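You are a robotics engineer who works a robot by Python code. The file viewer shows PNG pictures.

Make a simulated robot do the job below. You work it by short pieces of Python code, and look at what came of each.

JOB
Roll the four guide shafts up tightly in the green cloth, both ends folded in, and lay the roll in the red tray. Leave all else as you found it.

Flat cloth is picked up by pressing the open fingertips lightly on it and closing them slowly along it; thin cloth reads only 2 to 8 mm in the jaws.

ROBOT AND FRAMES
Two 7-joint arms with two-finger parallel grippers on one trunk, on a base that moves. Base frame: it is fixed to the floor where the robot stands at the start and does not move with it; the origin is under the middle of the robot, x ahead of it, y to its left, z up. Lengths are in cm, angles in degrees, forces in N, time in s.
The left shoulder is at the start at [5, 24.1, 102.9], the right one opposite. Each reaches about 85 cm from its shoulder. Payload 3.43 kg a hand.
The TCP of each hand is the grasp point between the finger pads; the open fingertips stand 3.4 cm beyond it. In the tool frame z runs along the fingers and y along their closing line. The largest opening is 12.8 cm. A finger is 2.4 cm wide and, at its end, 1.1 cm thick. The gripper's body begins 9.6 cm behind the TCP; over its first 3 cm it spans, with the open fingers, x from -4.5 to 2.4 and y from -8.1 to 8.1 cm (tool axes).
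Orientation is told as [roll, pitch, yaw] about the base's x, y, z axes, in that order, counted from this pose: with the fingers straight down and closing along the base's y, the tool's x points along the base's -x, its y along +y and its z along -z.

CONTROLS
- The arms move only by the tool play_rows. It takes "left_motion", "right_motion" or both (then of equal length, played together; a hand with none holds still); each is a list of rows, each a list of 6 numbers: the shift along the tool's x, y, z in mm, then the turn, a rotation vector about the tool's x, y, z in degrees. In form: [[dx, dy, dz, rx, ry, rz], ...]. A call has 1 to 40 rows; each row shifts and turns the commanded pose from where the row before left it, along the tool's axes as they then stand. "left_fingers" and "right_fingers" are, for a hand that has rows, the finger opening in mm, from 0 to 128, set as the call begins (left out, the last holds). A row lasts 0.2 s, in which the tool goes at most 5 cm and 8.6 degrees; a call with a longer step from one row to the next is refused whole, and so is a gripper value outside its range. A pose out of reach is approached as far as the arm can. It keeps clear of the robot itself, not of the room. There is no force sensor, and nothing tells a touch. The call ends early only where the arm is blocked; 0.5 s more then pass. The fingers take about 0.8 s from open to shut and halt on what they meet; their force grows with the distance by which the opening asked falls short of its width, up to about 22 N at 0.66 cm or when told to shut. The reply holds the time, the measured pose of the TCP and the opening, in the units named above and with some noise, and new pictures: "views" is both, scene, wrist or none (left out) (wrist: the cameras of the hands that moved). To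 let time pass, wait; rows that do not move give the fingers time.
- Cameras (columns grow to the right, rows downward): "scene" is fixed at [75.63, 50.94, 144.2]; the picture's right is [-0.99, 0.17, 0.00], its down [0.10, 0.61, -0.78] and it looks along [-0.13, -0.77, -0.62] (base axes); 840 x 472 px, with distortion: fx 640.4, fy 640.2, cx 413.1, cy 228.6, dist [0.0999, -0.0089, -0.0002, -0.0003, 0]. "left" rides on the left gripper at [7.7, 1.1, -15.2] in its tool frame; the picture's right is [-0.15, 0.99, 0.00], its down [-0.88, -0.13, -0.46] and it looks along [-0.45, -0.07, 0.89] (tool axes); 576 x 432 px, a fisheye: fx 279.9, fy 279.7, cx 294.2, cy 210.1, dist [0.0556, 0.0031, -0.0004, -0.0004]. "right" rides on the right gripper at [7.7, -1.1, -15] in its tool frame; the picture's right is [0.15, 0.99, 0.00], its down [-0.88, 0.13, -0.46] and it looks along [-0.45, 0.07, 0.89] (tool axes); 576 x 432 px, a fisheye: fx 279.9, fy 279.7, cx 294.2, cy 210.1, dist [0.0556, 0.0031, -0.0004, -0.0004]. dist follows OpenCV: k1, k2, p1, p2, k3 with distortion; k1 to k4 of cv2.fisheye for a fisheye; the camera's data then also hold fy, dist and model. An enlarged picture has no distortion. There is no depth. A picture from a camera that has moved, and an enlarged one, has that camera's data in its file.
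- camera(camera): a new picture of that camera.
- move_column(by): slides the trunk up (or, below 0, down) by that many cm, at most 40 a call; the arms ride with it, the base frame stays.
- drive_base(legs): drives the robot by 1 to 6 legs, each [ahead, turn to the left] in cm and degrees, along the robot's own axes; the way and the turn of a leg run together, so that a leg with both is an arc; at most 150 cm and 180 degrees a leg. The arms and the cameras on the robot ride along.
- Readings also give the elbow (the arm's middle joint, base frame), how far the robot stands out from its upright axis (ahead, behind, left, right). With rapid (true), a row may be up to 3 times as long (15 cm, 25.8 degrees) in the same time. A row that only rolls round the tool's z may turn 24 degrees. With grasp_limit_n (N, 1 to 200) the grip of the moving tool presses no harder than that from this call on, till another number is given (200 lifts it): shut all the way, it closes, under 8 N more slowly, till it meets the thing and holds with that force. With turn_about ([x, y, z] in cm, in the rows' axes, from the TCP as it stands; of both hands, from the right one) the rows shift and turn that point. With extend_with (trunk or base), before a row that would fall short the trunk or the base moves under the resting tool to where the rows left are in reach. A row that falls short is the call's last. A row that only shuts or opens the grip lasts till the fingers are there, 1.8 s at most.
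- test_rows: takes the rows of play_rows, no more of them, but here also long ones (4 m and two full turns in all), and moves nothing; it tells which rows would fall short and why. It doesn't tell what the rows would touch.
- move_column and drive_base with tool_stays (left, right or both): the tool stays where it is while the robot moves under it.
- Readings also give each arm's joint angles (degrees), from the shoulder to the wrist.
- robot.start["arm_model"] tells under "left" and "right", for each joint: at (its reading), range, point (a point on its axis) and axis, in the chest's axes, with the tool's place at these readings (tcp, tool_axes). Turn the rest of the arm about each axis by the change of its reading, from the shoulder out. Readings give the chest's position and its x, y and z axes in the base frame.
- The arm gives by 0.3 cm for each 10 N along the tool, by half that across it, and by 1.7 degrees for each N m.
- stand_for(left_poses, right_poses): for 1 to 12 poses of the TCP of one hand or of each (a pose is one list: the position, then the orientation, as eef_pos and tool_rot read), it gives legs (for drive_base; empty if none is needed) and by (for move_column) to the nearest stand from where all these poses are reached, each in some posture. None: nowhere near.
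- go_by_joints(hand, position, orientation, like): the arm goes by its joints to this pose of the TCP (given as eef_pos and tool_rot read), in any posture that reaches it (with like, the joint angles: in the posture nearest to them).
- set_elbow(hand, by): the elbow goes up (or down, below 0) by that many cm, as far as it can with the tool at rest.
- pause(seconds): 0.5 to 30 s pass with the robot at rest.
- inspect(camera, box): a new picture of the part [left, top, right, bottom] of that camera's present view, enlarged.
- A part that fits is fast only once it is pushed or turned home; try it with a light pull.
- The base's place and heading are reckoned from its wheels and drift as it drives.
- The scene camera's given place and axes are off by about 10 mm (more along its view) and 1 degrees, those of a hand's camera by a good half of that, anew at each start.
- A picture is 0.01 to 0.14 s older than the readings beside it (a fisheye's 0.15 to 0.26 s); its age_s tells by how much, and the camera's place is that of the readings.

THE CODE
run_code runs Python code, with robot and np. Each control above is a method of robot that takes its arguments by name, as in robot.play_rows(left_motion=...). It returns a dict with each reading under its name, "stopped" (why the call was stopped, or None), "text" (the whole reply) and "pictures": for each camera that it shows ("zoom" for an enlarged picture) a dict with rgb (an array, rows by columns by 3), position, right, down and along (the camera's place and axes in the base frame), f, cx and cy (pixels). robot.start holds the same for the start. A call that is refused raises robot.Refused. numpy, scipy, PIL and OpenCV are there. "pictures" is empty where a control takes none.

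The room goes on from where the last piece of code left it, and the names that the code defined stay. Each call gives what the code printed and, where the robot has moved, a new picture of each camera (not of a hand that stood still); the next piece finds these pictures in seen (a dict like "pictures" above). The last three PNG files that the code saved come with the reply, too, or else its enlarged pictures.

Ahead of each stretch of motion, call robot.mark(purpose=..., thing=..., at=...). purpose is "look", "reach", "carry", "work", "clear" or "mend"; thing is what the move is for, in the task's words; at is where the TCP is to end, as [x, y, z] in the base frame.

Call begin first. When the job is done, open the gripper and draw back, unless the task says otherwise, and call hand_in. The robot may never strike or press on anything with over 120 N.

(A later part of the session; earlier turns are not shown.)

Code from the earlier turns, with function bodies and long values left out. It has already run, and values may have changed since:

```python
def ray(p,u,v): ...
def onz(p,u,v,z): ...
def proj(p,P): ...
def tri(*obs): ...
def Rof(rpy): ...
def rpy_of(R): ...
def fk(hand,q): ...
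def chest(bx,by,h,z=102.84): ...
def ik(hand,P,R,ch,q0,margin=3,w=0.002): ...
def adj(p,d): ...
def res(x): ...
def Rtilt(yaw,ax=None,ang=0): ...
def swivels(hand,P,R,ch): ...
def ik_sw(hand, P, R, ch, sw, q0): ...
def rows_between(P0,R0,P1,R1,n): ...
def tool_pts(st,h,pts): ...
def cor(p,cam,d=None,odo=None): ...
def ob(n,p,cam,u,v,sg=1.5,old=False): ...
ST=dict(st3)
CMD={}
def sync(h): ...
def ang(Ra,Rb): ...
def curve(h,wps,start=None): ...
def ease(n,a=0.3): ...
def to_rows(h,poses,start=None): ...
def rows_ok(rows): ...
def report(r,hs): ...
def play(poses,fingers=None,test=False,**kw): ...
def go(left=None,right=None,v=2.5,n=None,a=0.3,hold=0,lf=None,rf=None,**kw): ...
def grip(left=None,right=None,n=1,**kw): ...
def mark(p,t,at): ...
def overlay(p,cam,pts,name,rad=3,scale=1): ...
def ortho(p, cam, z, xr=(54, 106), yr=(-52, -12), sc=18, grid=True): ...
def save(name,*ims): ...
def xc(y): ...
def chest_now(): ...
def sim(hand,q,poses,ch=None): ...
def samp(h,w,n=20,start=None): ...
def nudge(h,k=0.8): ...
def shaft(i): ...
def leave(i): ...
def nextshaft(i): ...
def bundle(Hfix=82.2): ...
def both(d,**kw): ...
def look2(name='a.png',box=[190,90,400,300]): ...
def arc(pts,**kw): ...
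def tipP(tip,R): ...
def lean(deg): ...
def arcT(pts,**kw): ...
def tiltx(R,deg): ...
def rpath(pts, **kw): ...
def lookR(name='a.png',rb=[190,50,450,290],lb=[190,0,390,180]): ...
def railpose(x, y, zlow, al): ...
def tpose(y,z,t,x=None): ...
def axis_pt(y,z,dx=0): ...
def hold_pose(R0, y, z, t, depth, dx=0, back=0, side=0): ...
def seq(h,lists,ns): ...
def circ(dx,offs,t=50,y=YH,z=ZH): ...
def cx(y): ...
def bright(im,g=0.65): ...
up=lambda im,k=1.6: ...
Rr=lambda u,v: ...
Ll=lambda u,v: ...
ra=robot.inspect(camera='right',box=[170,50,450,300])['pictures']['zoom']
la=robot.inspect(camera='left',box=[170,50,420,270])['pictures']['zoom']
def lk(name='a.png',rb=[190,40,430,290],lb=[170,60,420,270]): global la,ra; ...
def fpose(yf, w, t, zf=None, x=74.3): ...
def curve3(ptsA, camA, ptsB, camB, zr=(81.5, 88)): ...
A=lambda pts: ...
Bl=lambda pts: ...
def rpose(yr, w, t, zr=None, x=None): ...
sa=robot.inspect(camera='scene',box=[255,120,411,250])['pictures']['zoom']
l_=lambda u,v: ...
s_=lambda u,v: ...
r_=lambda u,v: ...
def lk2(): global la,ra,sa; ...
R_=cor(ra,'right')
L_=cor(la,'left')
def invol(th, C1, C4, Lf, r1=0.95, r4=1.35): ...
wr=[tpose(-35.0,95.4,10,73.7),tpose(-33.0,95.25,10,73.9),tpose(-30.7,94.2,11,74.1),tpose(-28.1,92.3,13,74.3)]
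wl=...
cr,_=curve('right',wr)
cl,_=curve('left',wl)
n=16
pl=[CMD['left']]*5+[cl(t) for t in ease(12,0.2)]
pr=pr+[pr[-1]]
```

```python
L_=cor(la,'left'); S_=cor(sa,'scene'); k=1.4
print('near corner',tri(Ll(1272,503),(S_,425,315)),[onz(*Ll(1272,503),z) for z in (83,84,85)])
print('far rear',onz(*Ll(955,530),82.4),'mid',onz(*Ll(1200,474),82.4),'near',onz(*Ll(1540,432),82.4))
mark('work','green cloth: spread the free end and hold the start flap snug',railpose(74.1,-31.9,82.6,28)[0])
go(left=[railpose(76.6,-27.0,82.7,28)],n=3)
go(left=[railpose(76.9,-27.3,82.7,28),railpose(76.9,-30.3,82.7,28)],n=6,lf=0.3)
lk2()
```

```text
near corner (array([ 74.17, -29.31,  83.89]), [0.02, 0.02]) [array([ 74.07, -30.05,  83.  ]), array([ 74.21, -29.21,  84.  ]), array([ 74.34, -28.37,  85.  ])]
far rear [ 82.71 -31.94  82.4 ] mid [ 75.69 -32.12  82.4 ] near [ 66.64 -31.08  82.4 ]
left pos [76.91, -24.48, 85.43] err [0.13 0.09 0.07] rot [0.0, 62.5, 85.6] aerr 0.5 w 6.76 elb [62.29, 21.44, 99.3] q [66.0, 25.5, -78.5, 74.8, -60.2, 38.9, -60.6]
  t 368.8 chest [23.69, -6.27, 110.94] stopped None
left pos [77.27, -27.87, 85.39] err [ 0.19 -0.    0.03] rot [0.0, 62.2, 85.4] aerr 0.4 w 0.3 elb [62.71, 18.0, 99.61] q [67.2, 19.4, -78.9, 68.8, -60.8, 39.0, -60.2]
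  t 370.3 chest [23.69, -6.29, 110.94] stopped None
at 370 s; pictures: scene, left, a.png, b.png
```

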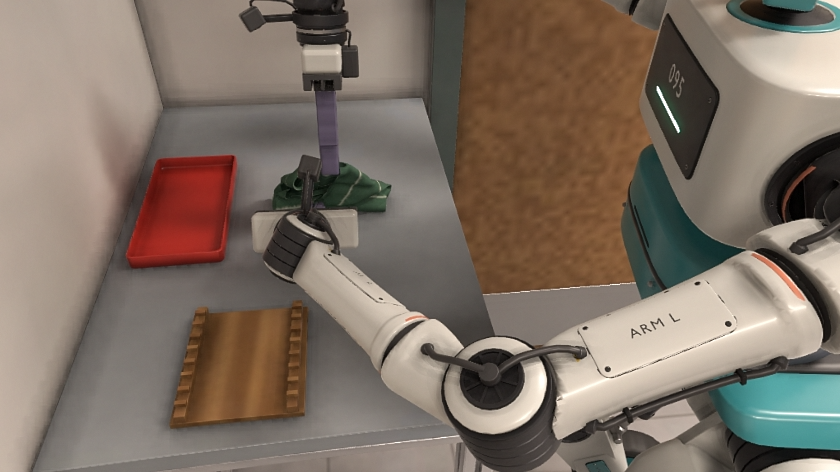

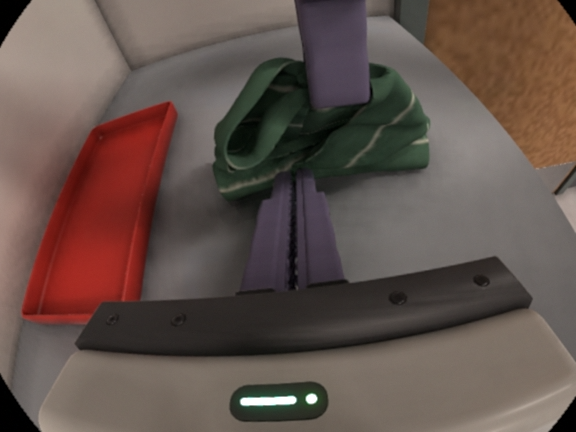

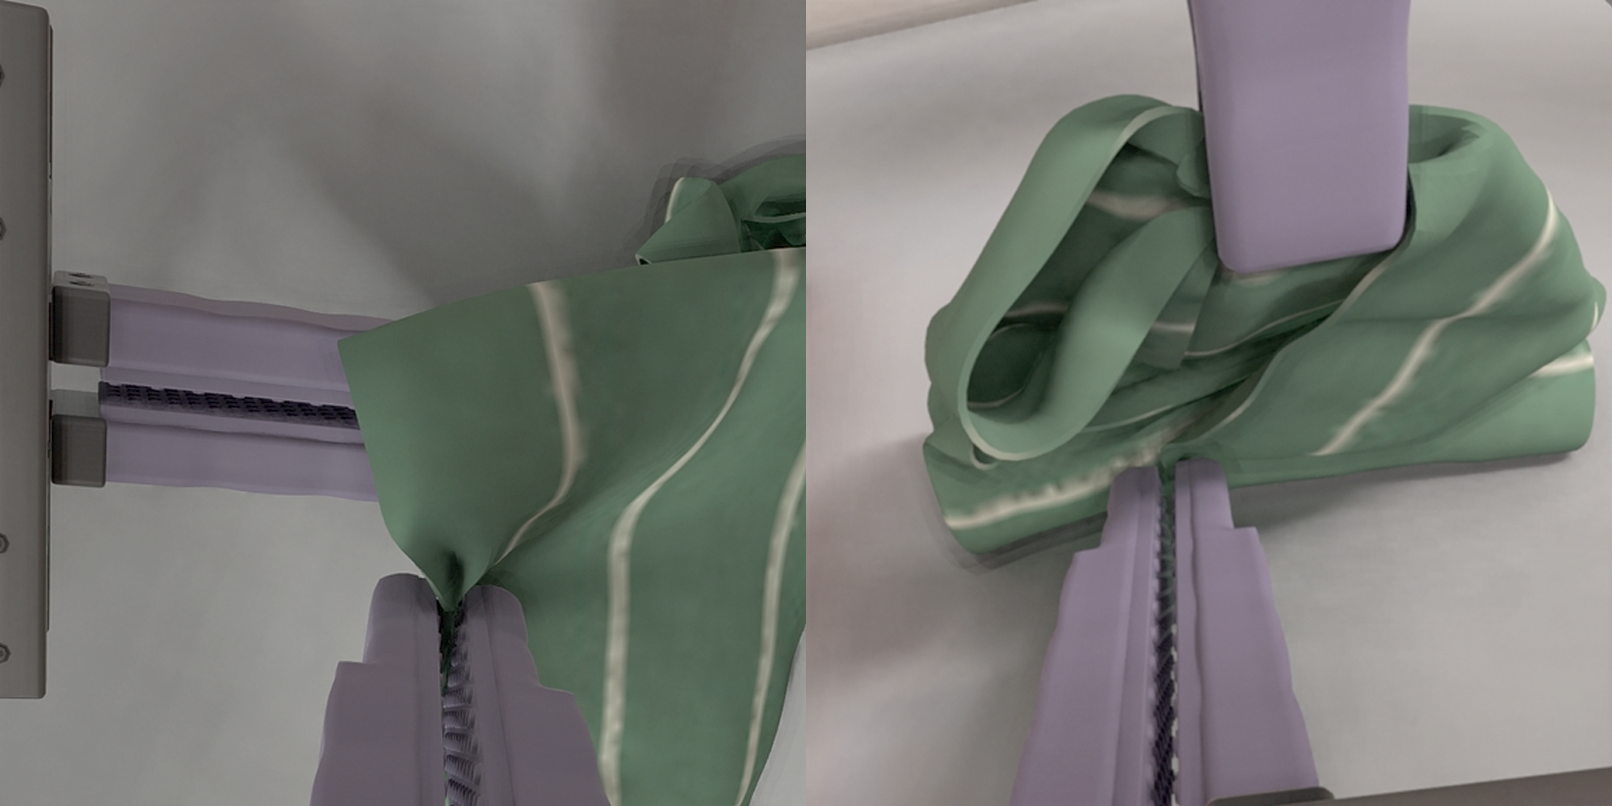

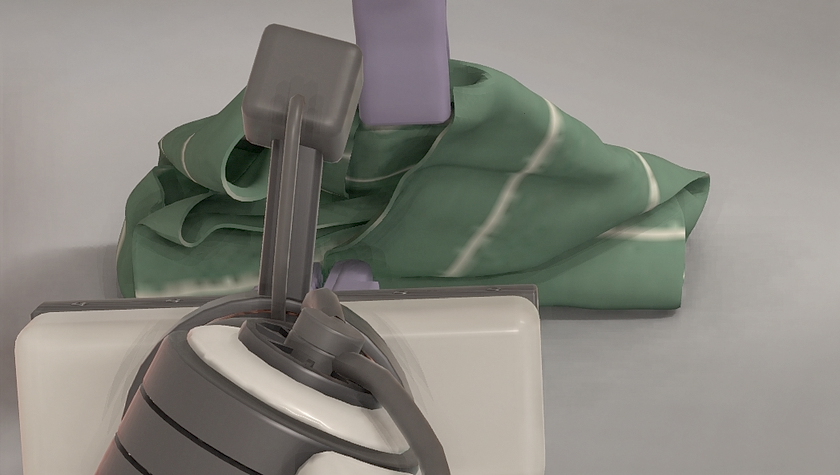

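```python
R_=cor(seen['right'],'right') if 'right' in seen else None
mark('mend','green cloth: carry the near corner of the free end out to its side',railpose(68.0,-25.0,86.6,28)[0])
grip(left=0)
go(left=[railpose(75.5,-27.5,83.3,28),railpose(71.5,-25.3,84.6,28),railpose(68.0,-25.0,86.8,28)],v=1.6)
grip(left=2.5)
go(left=[railpose(69.0,-22.0,85.5,28),railpose(73,-20.5,84.0,28)],v=2.0)
def lk3():
    global la,ra,sa
    ra=robot.inspect(camera='right',box=[230,60,430,280])['pictures']['zoom']; la=robot.inspect(camera='left',box=[170,20,420,220])['pictures']['zoom']
    sa=robot.inspect(camera='scene',box=[260,150,406,245])['pictures']['zoom']
    save('a.png',up(bright(ra['rgb']),1.4),up(bright(la['rgb']),1.4)); save('b.png',bright(sa['rgb']))
lk3()
```

```text
left pos [77.26, -27.86, 85.38] err [0.18 0.01 0.02] rot [-0.1, 62.2, 85.4] aerr 0.3 w 0.01 elb [62.71, 18.0, 99.61] q [67.1, 19.4, -79.0, 68.8, -60.8, 39.0, -60.2]
  t 371.1 chest [23.69, -6.28, 110.94] stopped None
left pos [68.35, -22.48, 89.36] err [ 0.17  0.09 -0.1 ] rot [0.0, 62.2, 85.5] aerr 0.3 w 0.01 elb [62.28, 27.13, 104.06] q [75.0, 36.9, -89.7, 101.9, -71.0, 26.4, -37.3]
  t 373.6 chest [23.63, -6.2, 110.73] stopped None
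left pos [68.34, -22.49, 89.36] err [ 0.16  0.08 -0.1 ] rot [0.0, 62.2, 85.5] aerr 0.3 w 2.5 elb [62.02, 27.01, 104.19] q [75.0, 36.9, -89.7, 101.9, -71.0, 26.5, -37.3]
  t 374.3 chest [23.63, -6.19, 110.73] stopped None
left pos [73.41, -18.03, 86.7] err [0.23 0.04 0.04] rot [0.2, 62.2, 85.7] aerr 0.3 w 2.5 elb [60.83, 28.9, 101.25] q [66.5, 40.1, -80.8, 92.5, -60.1, 36.0, -56.7]
  t 375.8 chest [23.62, -6.19, 110.73] stopped None
at 377 s; pictures: scene, left, a.png, b.png
```

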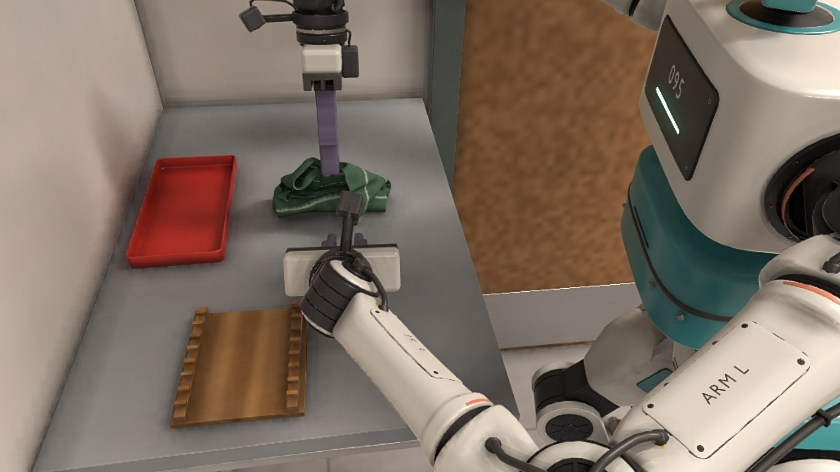

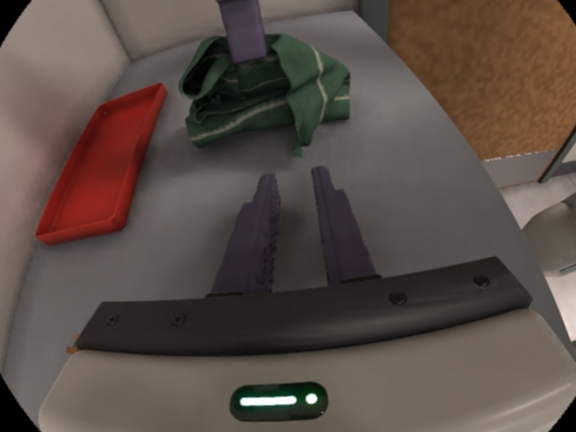

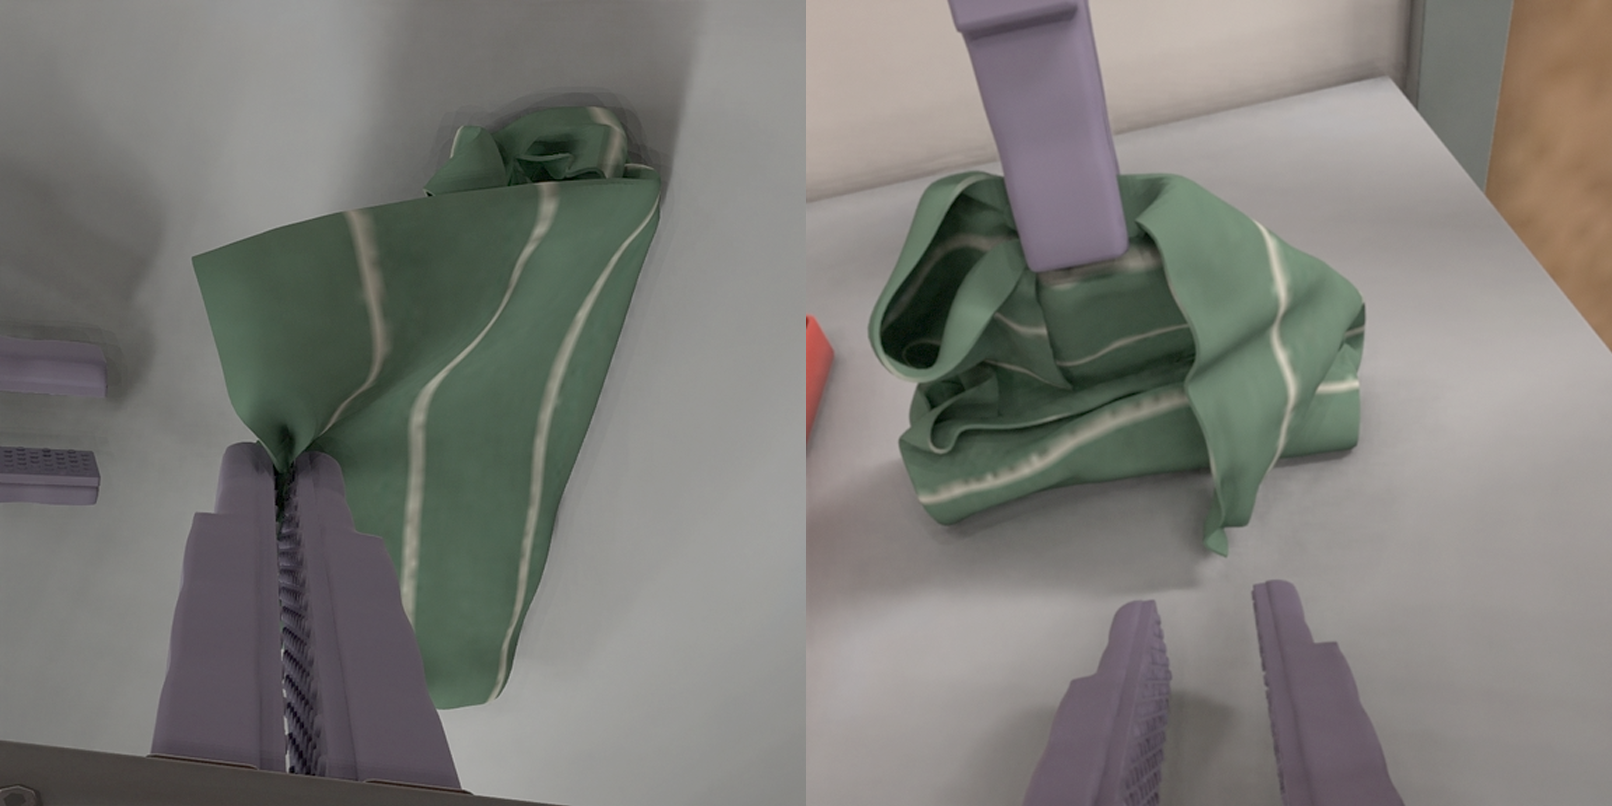

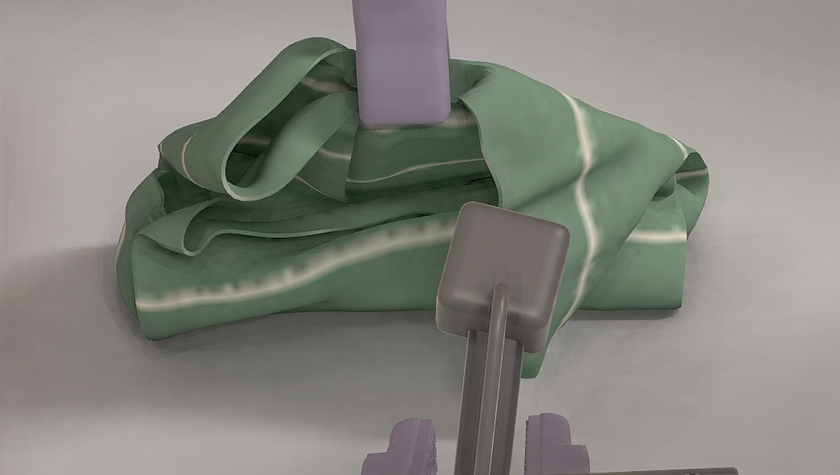

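```python
print(CMD, ST.keys() if hasattr(ST,'keys') else ST)
lk3()
```

```text
{'left': (array([ 73.18, -18.07,  86.66]), array([[-0.04, -1.  , -0.07],
       [-0.47,  0.07, -0.88],
       [ 0.88,  0.  , -0.47]])), 'right': (array([ 74.24, -28.86,  95.61]), array([[ 1.  , -0.07,  0.02],
       [-0.07, -0.97,  0.22],
       [-0.  , -0.22, -0.97]]))} dict_keys(['stopped', 'text', 'time_s', 'left_eef_pos', 'left_tool_rot', 'left_width', 'left_joint angles', 'left_elbow', 'right_eef_pos', 'right_tool_rot', 'right_width', 'right_joint angles', 'right_elbow', 'trunk travel left (down, up)', 'robot x, y, heading', 'stands out', 'chest position', 'chest axes', 'pictures', "left joints allow a turn about the tool's z of", "right joints allow a turn about the tool's z of"])
at 377 s; pictures: a.png, b.png
```

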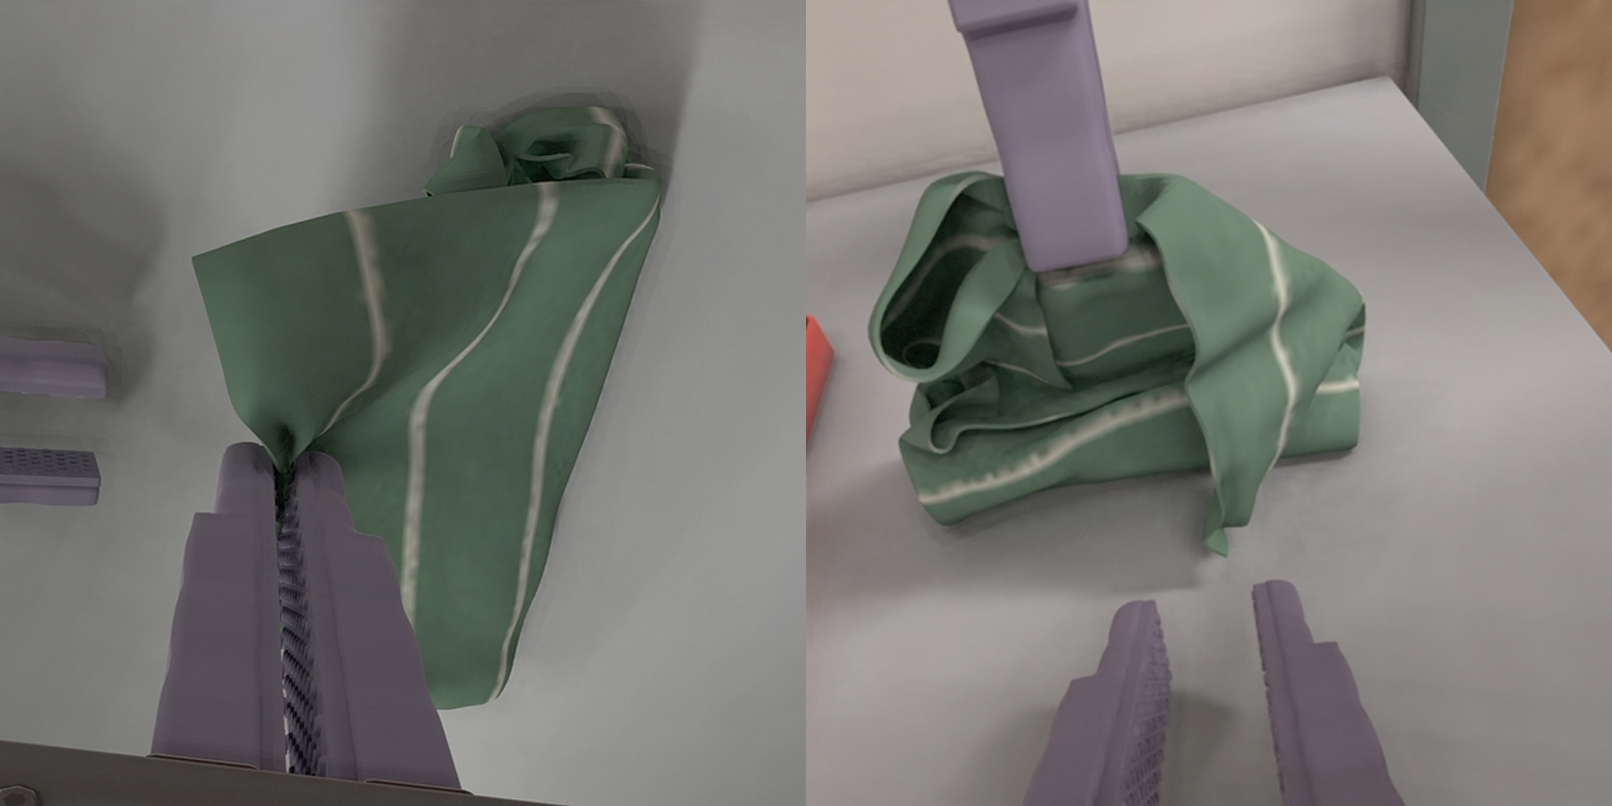

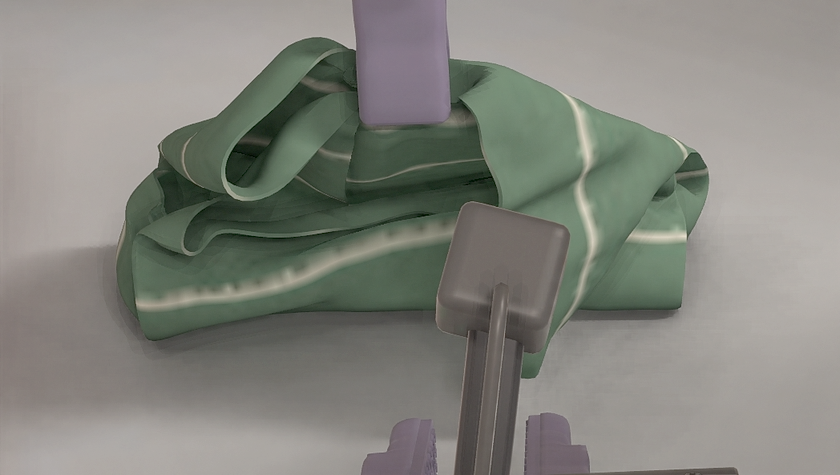

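```python
w=[railpose(75.6,-24.5,83.1,28),railpose(75.8,-29.6,82.55,28)]
mark('work','green cloth',w[-1][0])
r=go(left=w,v=1.2,lf=1.0)
print(r['stopped'],ST['left_eef_pos'],ST['left_width'])
lk3()
```

```text
left pos [76.02, -26.94, 85.38] err [0.04 0.23 0.17] rot [0.0, 62.1, 85.5] aerr 0.2 w 1.0 elb [62.73, 19.62, 99.7] q [67.6, 22.1, -80.9, 73.6, -61.1, 36.7, -58.1]
  t 379.2 chest [23.63, -6.19, 110.73] stopped None
None [76.02, -26.94, 85.38] 1.0
at 379 s; pictures: scene, left, a.png, b.png
```

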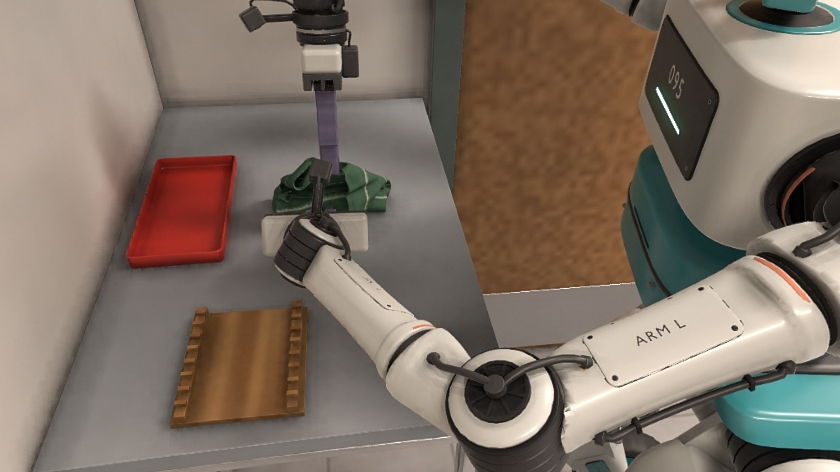

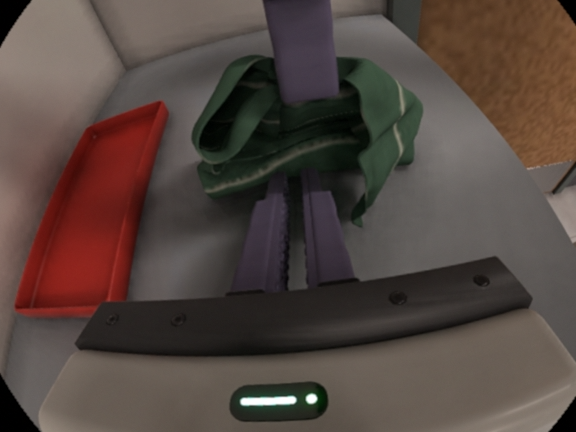

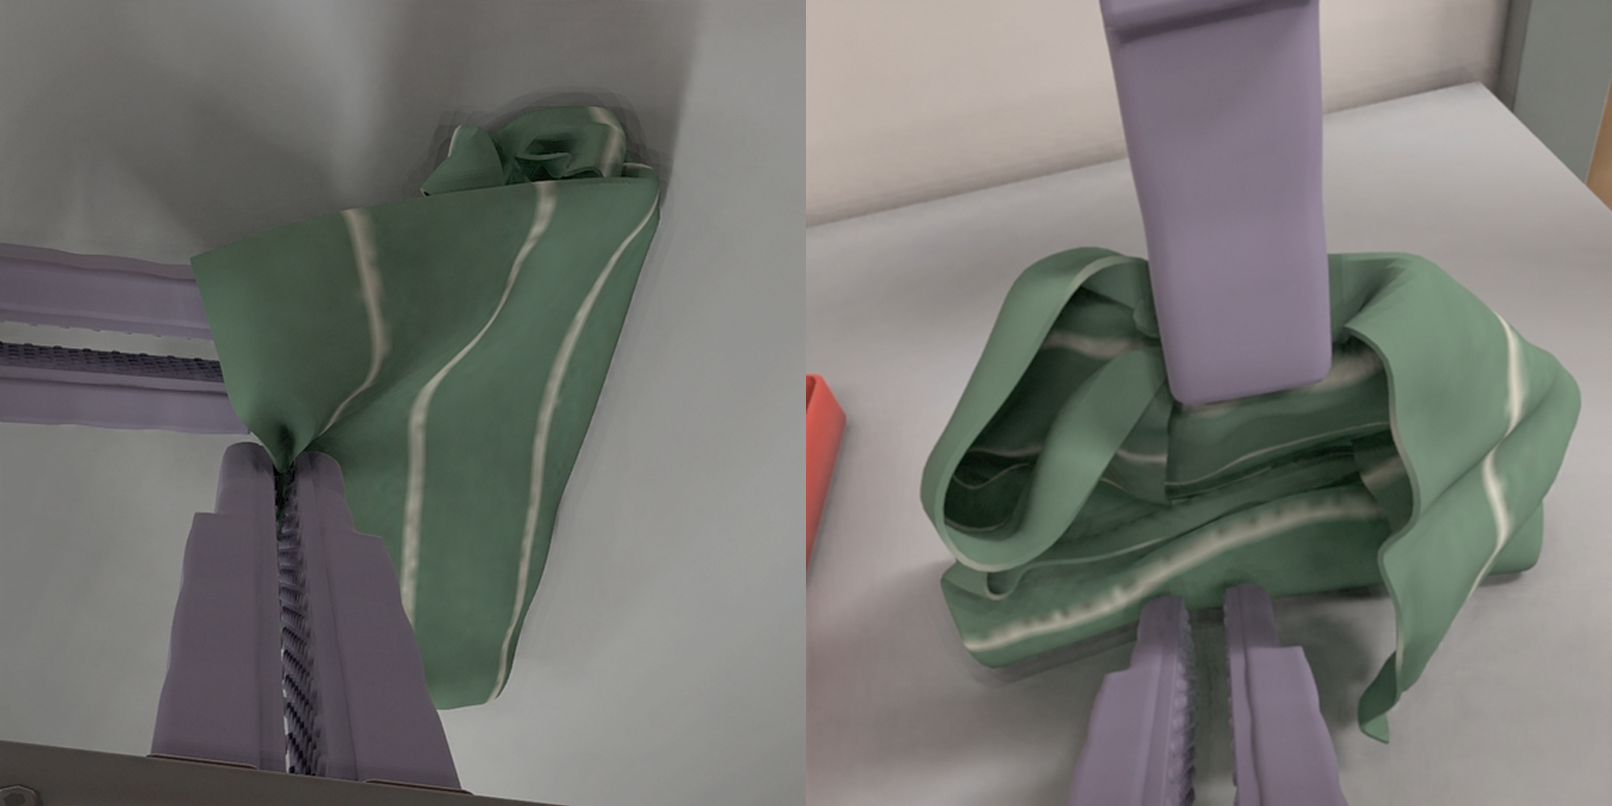

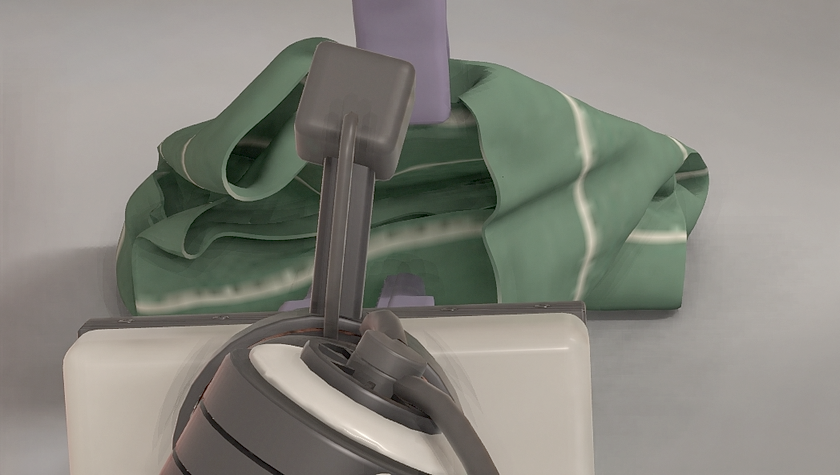

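```python
mark('work','green cloth',railpose(74.1,-31.7,82.45,28)[0])
r=go(left=[railpose(75.0,-29.9,82.45,28)],n=3,a=0.1,lf=6.0)
r=go(left=[railpose(74.1,-30.3,82.45,28)],n=3,a=0.1,lf=11.3)
r=go(left=[railpose(74.1,-31.7,82.4,28)],n=5,a=0.2)
lk3()
```

```text
left pos [75.2, -27.28, 85.23] err [0.02 0.19 0.12] rot [0.1, 62.1, 85.7] aerr 0.1 w 6.05 elb [63.13, 19.84, 100.02] q [68.6, 22.5, -83.3, 75.4, -60.4, 34.4, -57.1]
  t 380.3 chest [23.63, -6.19, 110.71] stopped None
left pos [74.47, -27.89, 85.22] err [ 0.19 -0.02  0.11] rot [0.1, 62.1, 85.7] aerr 0.1 w 11.32 elb [62.98, 19.8, 100.38] q [68.9, 22.4, -84.4, 77.0, -61.5, 32.8, -55.2]
  t 381.3 chest [23.63, -6.19, 110.71] stopped None
left pos [74.41, -29.17, 85.06] err [0.13 0.1  0.  ] rot [0.1, 62.1, 85.7] aerr 0.1 w 11.32 elb [63.07, 18.64, 100.6] q [69.2, 20.1, -84.6, 75.0, -61.8, 32.5, -54.7]
  t 382.6 chest [23.62, -6.19, 110.71] stopped None
at 383 s; pictures: scene, left, a.png, b.png
```

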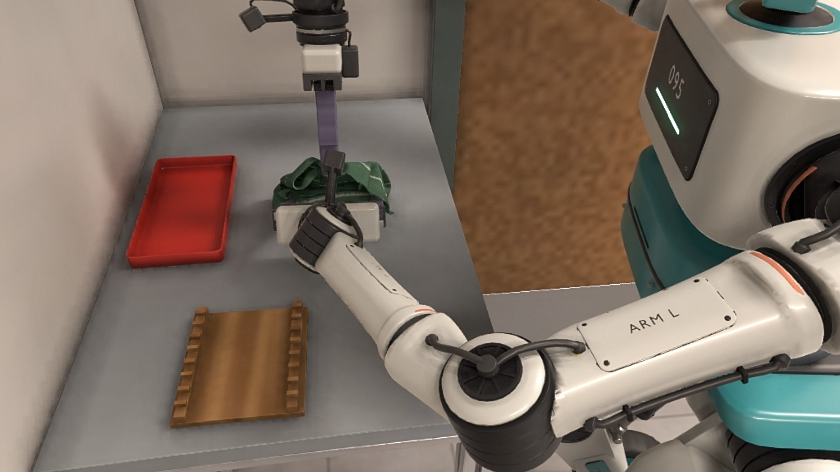

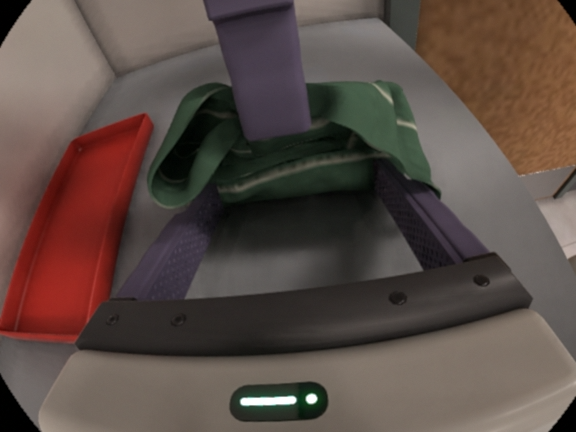

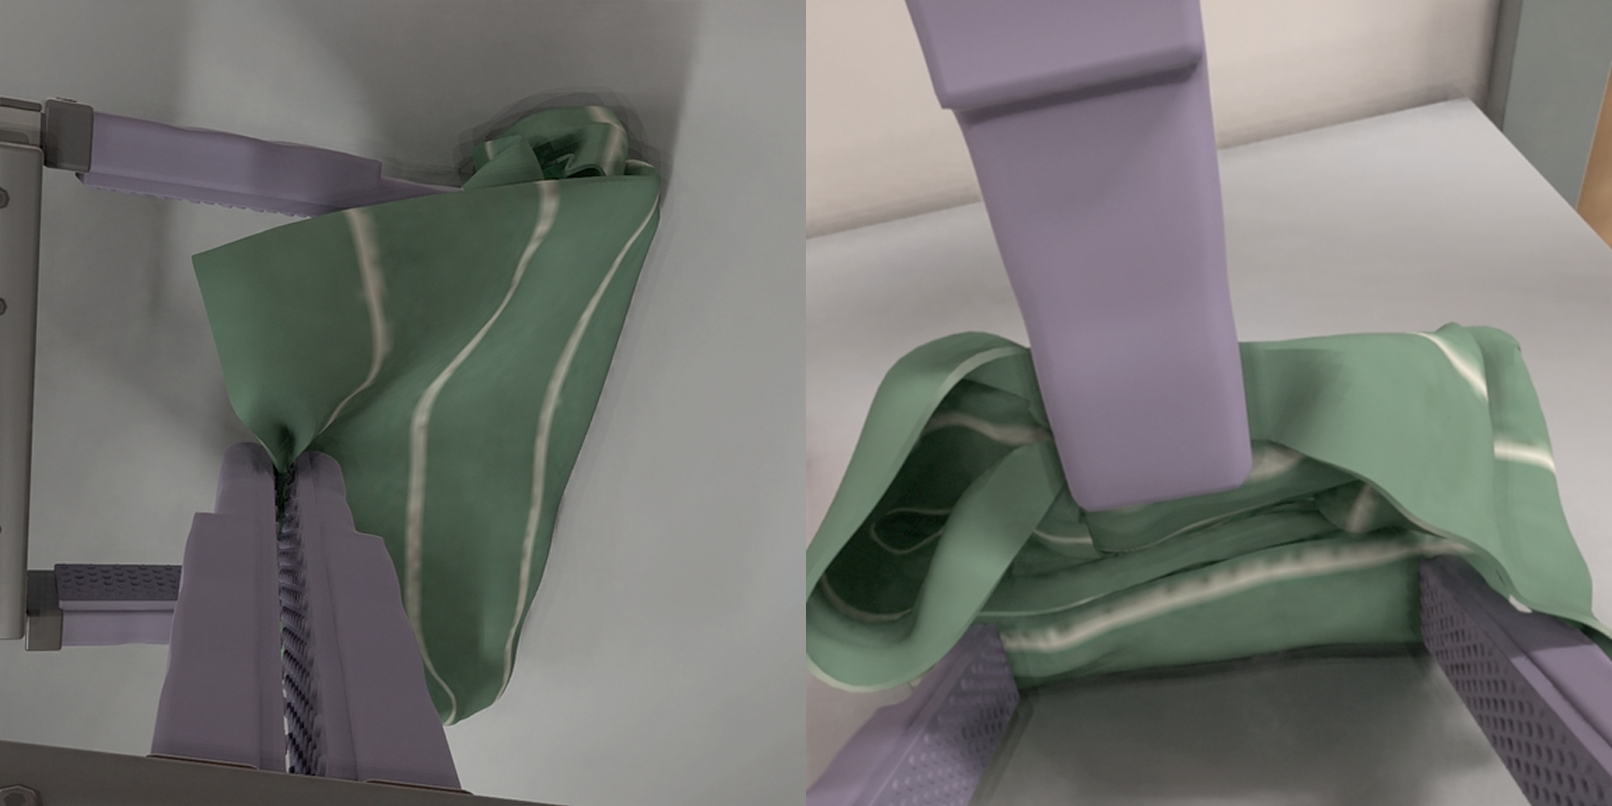

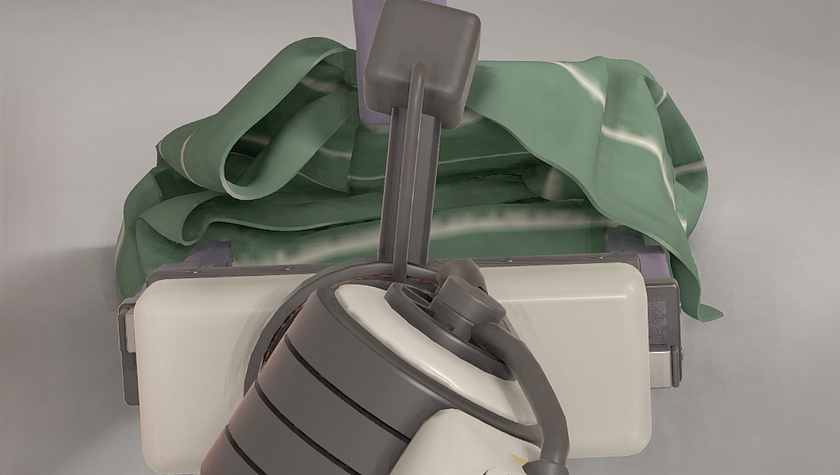

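```python
w=[tpose(-26.5,90.2,14,74.4),tpose(-25.5,87.8,17,74.5)]
mark('work','green cloth',w[-1][0])
r=go(right=w,v=0.7)
lk3()
```

```text
right pos [74.48, -26.48, 90.93] err [ 0.05  0.01 -0.12] rot [-17.0, 0.1, 175.7] aerr 0.1 w 0.36 elb [48.06, -49.09, 114.73] q [98.7, 26.2, -99.2, 74.8, -67.7, 76.4, 37.1]
  t 385.2 chest [23.63, -6.19, 110.71] stopped None
at 385 s; pictures: scene, right, a.png, b.png
```

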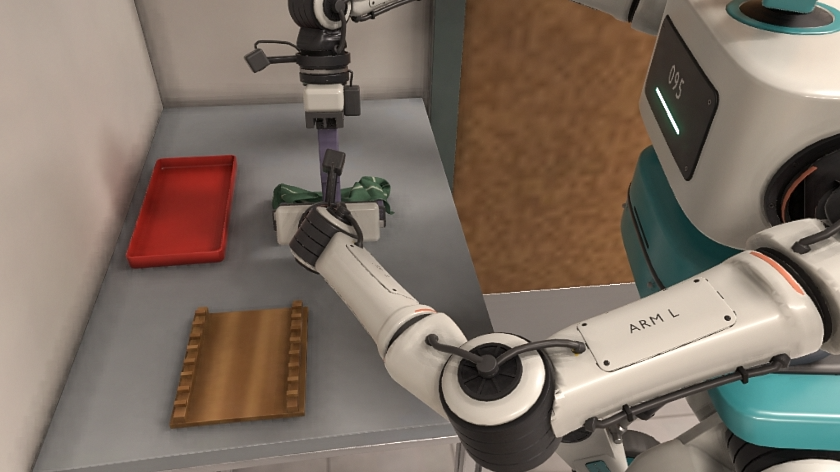

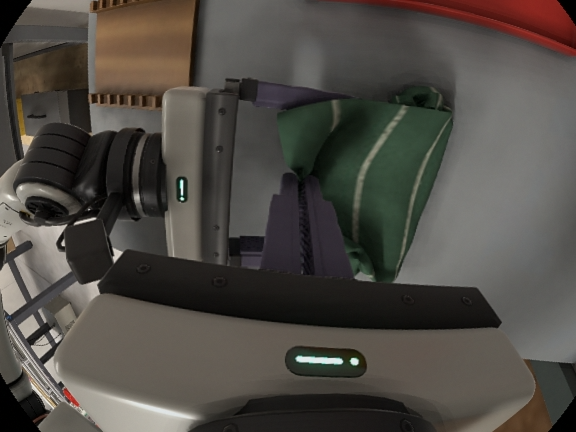

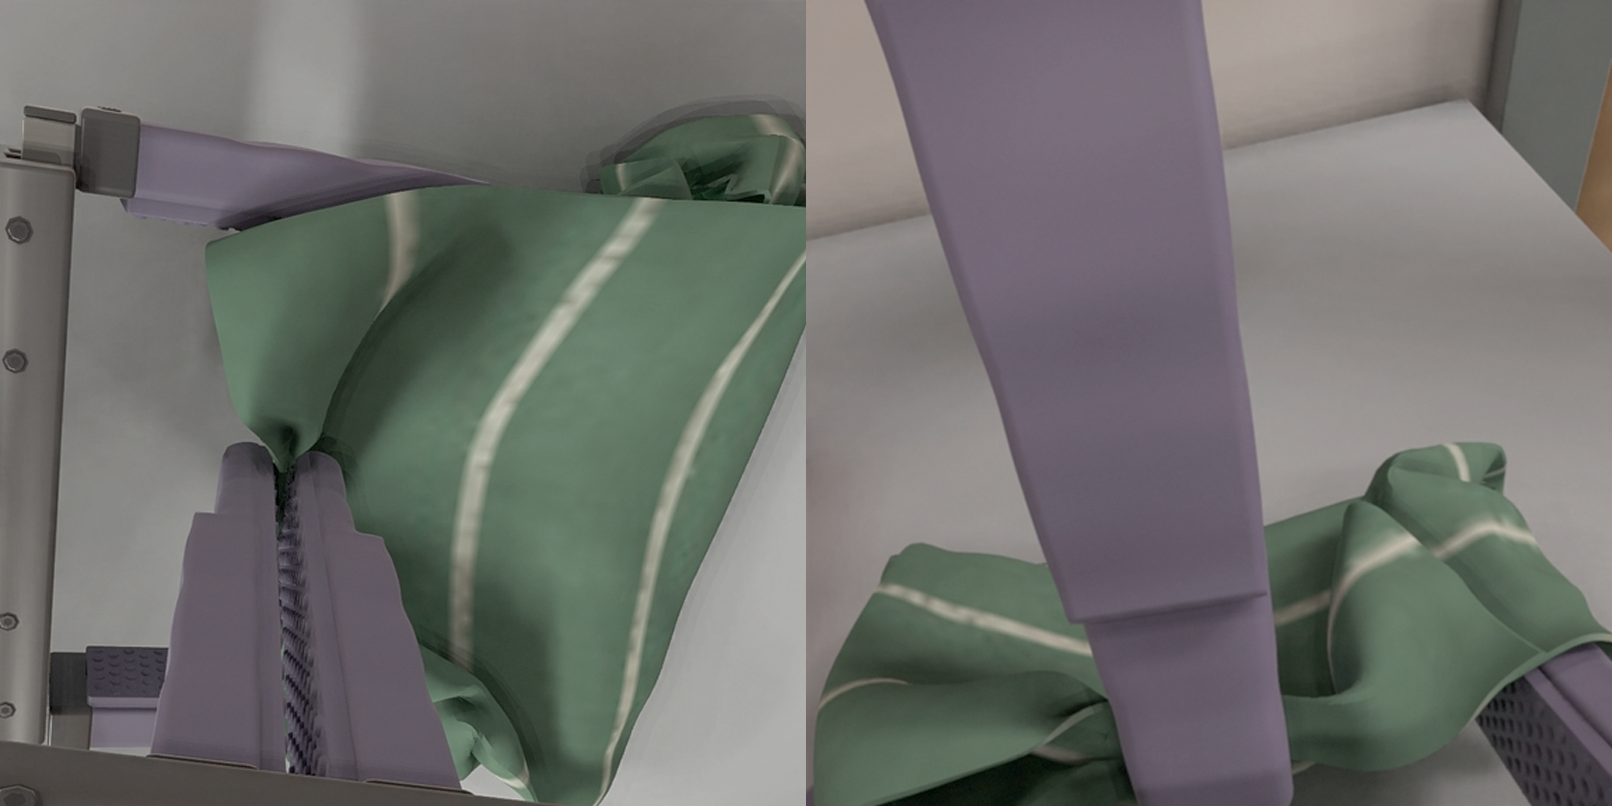

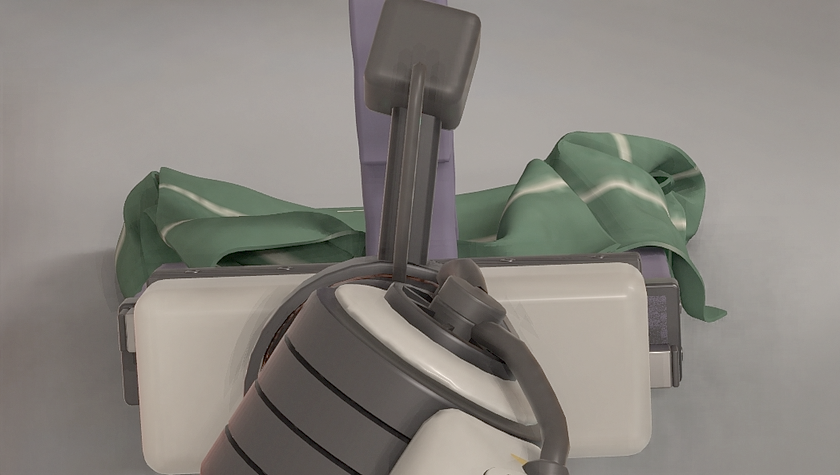

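```python
w=[tpose(-25.15,86.4,20,74.5),tpose(-25.1,85.0,23,74.5)]
mark('work','green cloth',w[-1][0])
r=go(right=w,v=0.7)
ra=robot.inspect(camera='right',box=[230,60,480,300])['pictures']['zoom']; a1=bright(ra['rgb'])
w=[railpose(74.1,-29.5,82.6,28),railpose(74.1,-26.5,83.0,28)]
mark('work','green cloth',w[-1][0])
r=go(left=w,v=0.7)
ra=robot.inspect(camera='right',box=[230,60,480,300])['pictures']['zoom']; la=robot.inspect(camera='left',box=[150,40,450,280])['pictures']['zoom']
sa=robot.inspect(camera='scene',box=[260,150,406,245])['pictures']['zoom']
save('a.png',up(bright(ra['rgb']),1.4),up(bright(la['rgb']),1.4)); save('b.png',a1,bright(sa['rgb']))
```

```text
right pos [74.22, -26.54, 87.98] err [-0.18 -0.12 -0.15] rot [-22.9, 0.1, 175.6] aerr 0.2 w 0.36 elb [47.42, -49.77, 112.58] q [94.3, 29.0, -99.2, 75.1, -65.4, 70.9, 32.6]
  t 386.7 chest [23.62, -6.19, 110.72] stopped None
left pos [74.3, -24.08, 85.7] err [ 0.02 -0.01  0.04] rot [-0.1, 62.2, 85.7] aerr 0.2 w 11.32 elb [62.27, 23.35, 100.66] q [68.2, 29.2, -83.2, 82.9, -61.1, 34.0, -55.7]
  t 389.1 chest [23.62, -6.19, 110.72] stopped None
at 389 s; pictures: scene, right, left, a.png, b.png
```

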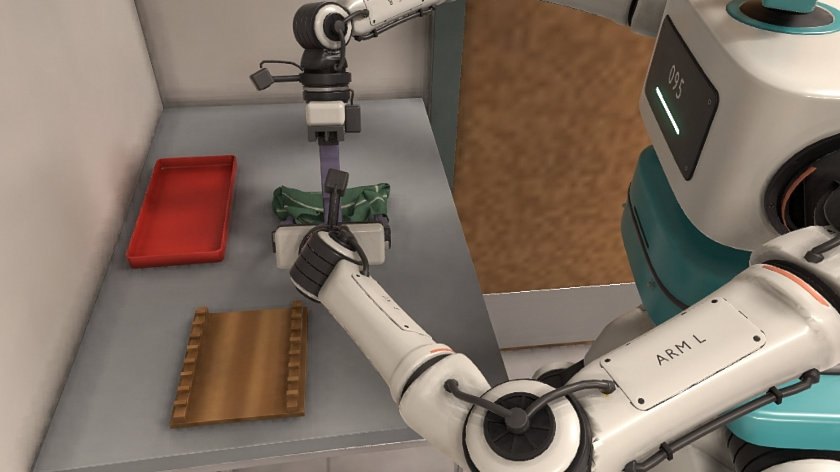

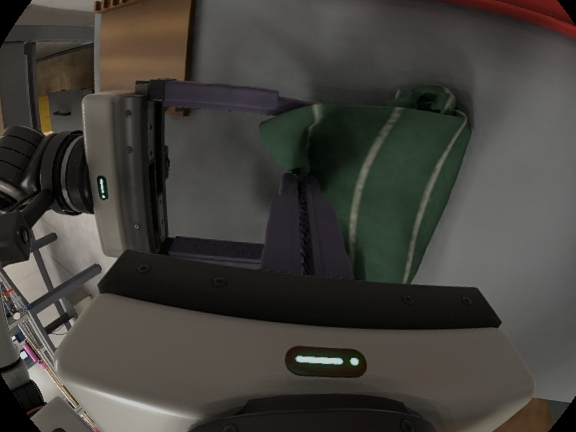

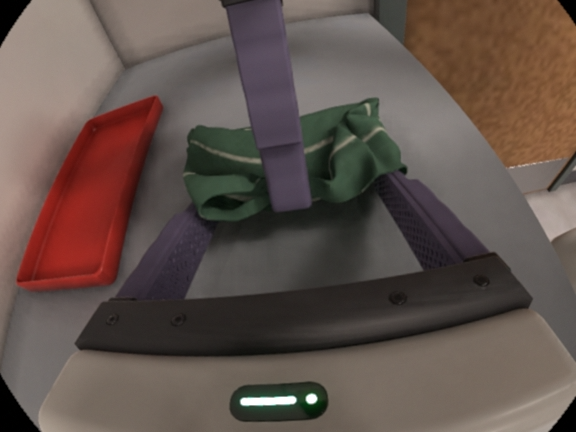

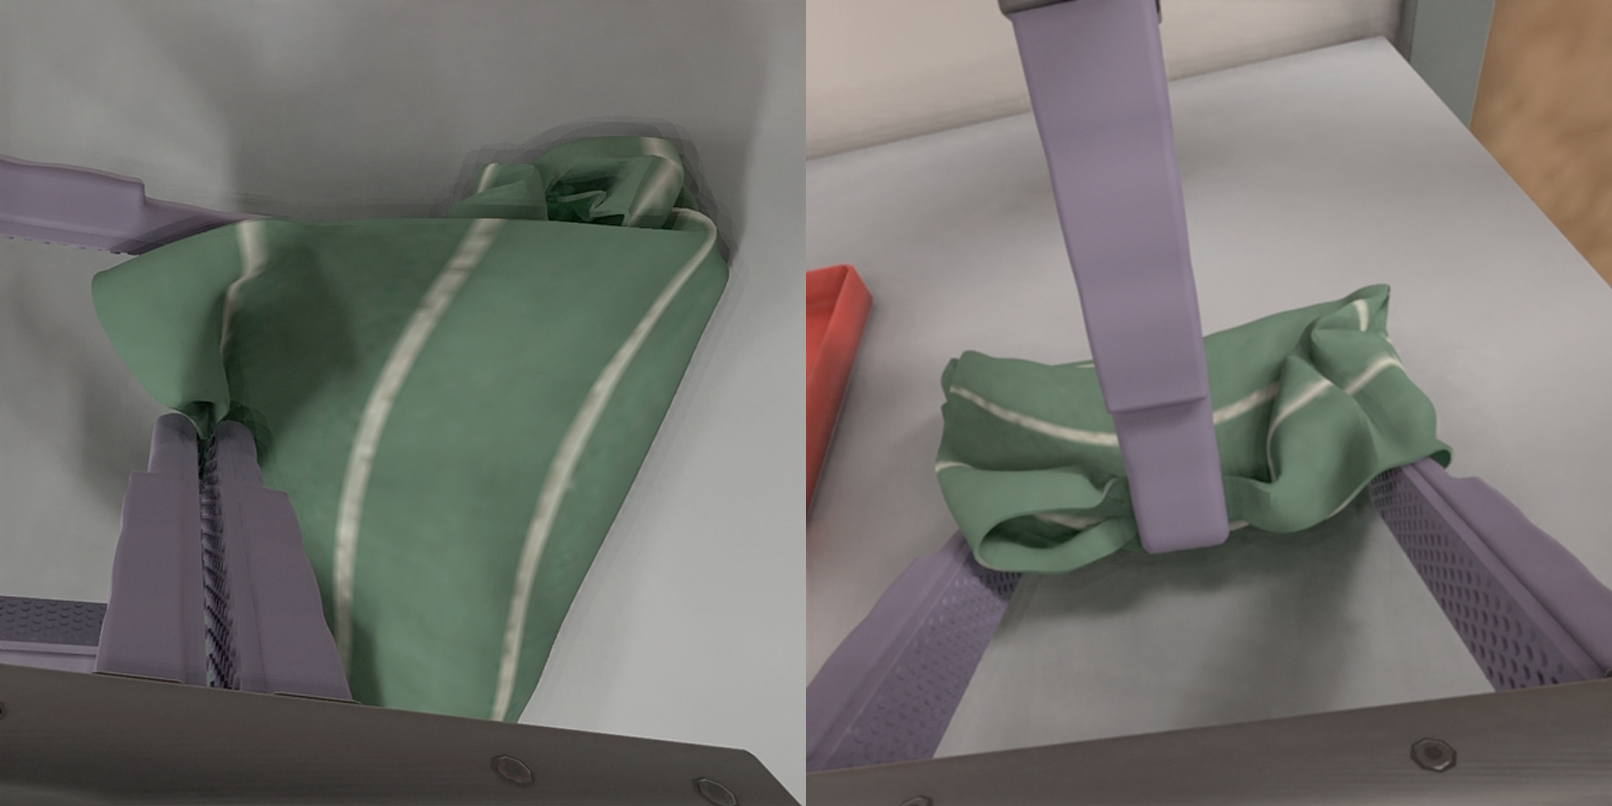

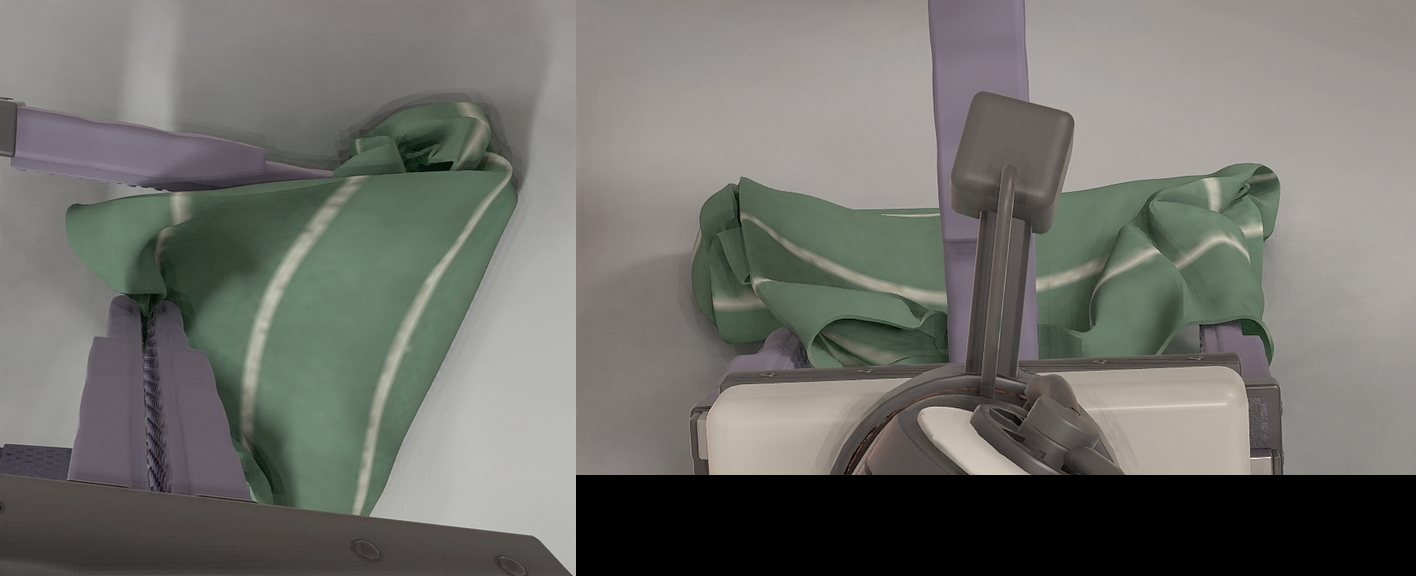

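```python
wl=[railpose(73.9,-23.0,83.2,29),railpose(73.6,-19.5,84.2,32)]
wr=[tpose(-25.15,84.2,20,74.5),tpose(-25.3,83.4,15,74.5)]
mark('work','green cloth',wr[-1][0])
r=go(left=wl,right=wr,v=1.0)
ra=robot.inspect(camera='right',box=[230,60,480,300])['pictures']['zoom']; la=robot.inspect(camera='left',box=[175,50,415,230])['pictures']['zoom']
sa=robot.inspect(camera='scene',box=[260,160,406,255])['pictures']['zoom']
save('a.png',up(bright(ra['rgb']),1.4),up(bright(la['rgb']),1.4)); save('b.png',bright(sa['rgb']))
```

```text
left pos [73.87, -17.21, 87.22] err [0.1  0.05 0.2 ] rot [-0.1, 58.3, 85.5] aerr 0.3 w 11.32 elb [61.25, 29.09, 102.79] q [70.8, 40.5, -83.6, 92.5, -62.0, 38.0, -52.6]
right pos [74.4, -26.33, 86.43] err [-0.03 -0.15 -0.25] rot [-15.1, -0.2, 175.6] aerr 0.2 w 0.36 elb [48.78, -48.14, 113.24] q [96.0, 24.7, -102.6, 74.4, -69.6, 72.4, 37.2]
  t 391.6 chest [23.63, -6.2, 110.72] stopped None
at 392 s; pictures: scene, right, left, a.png, b.png
```

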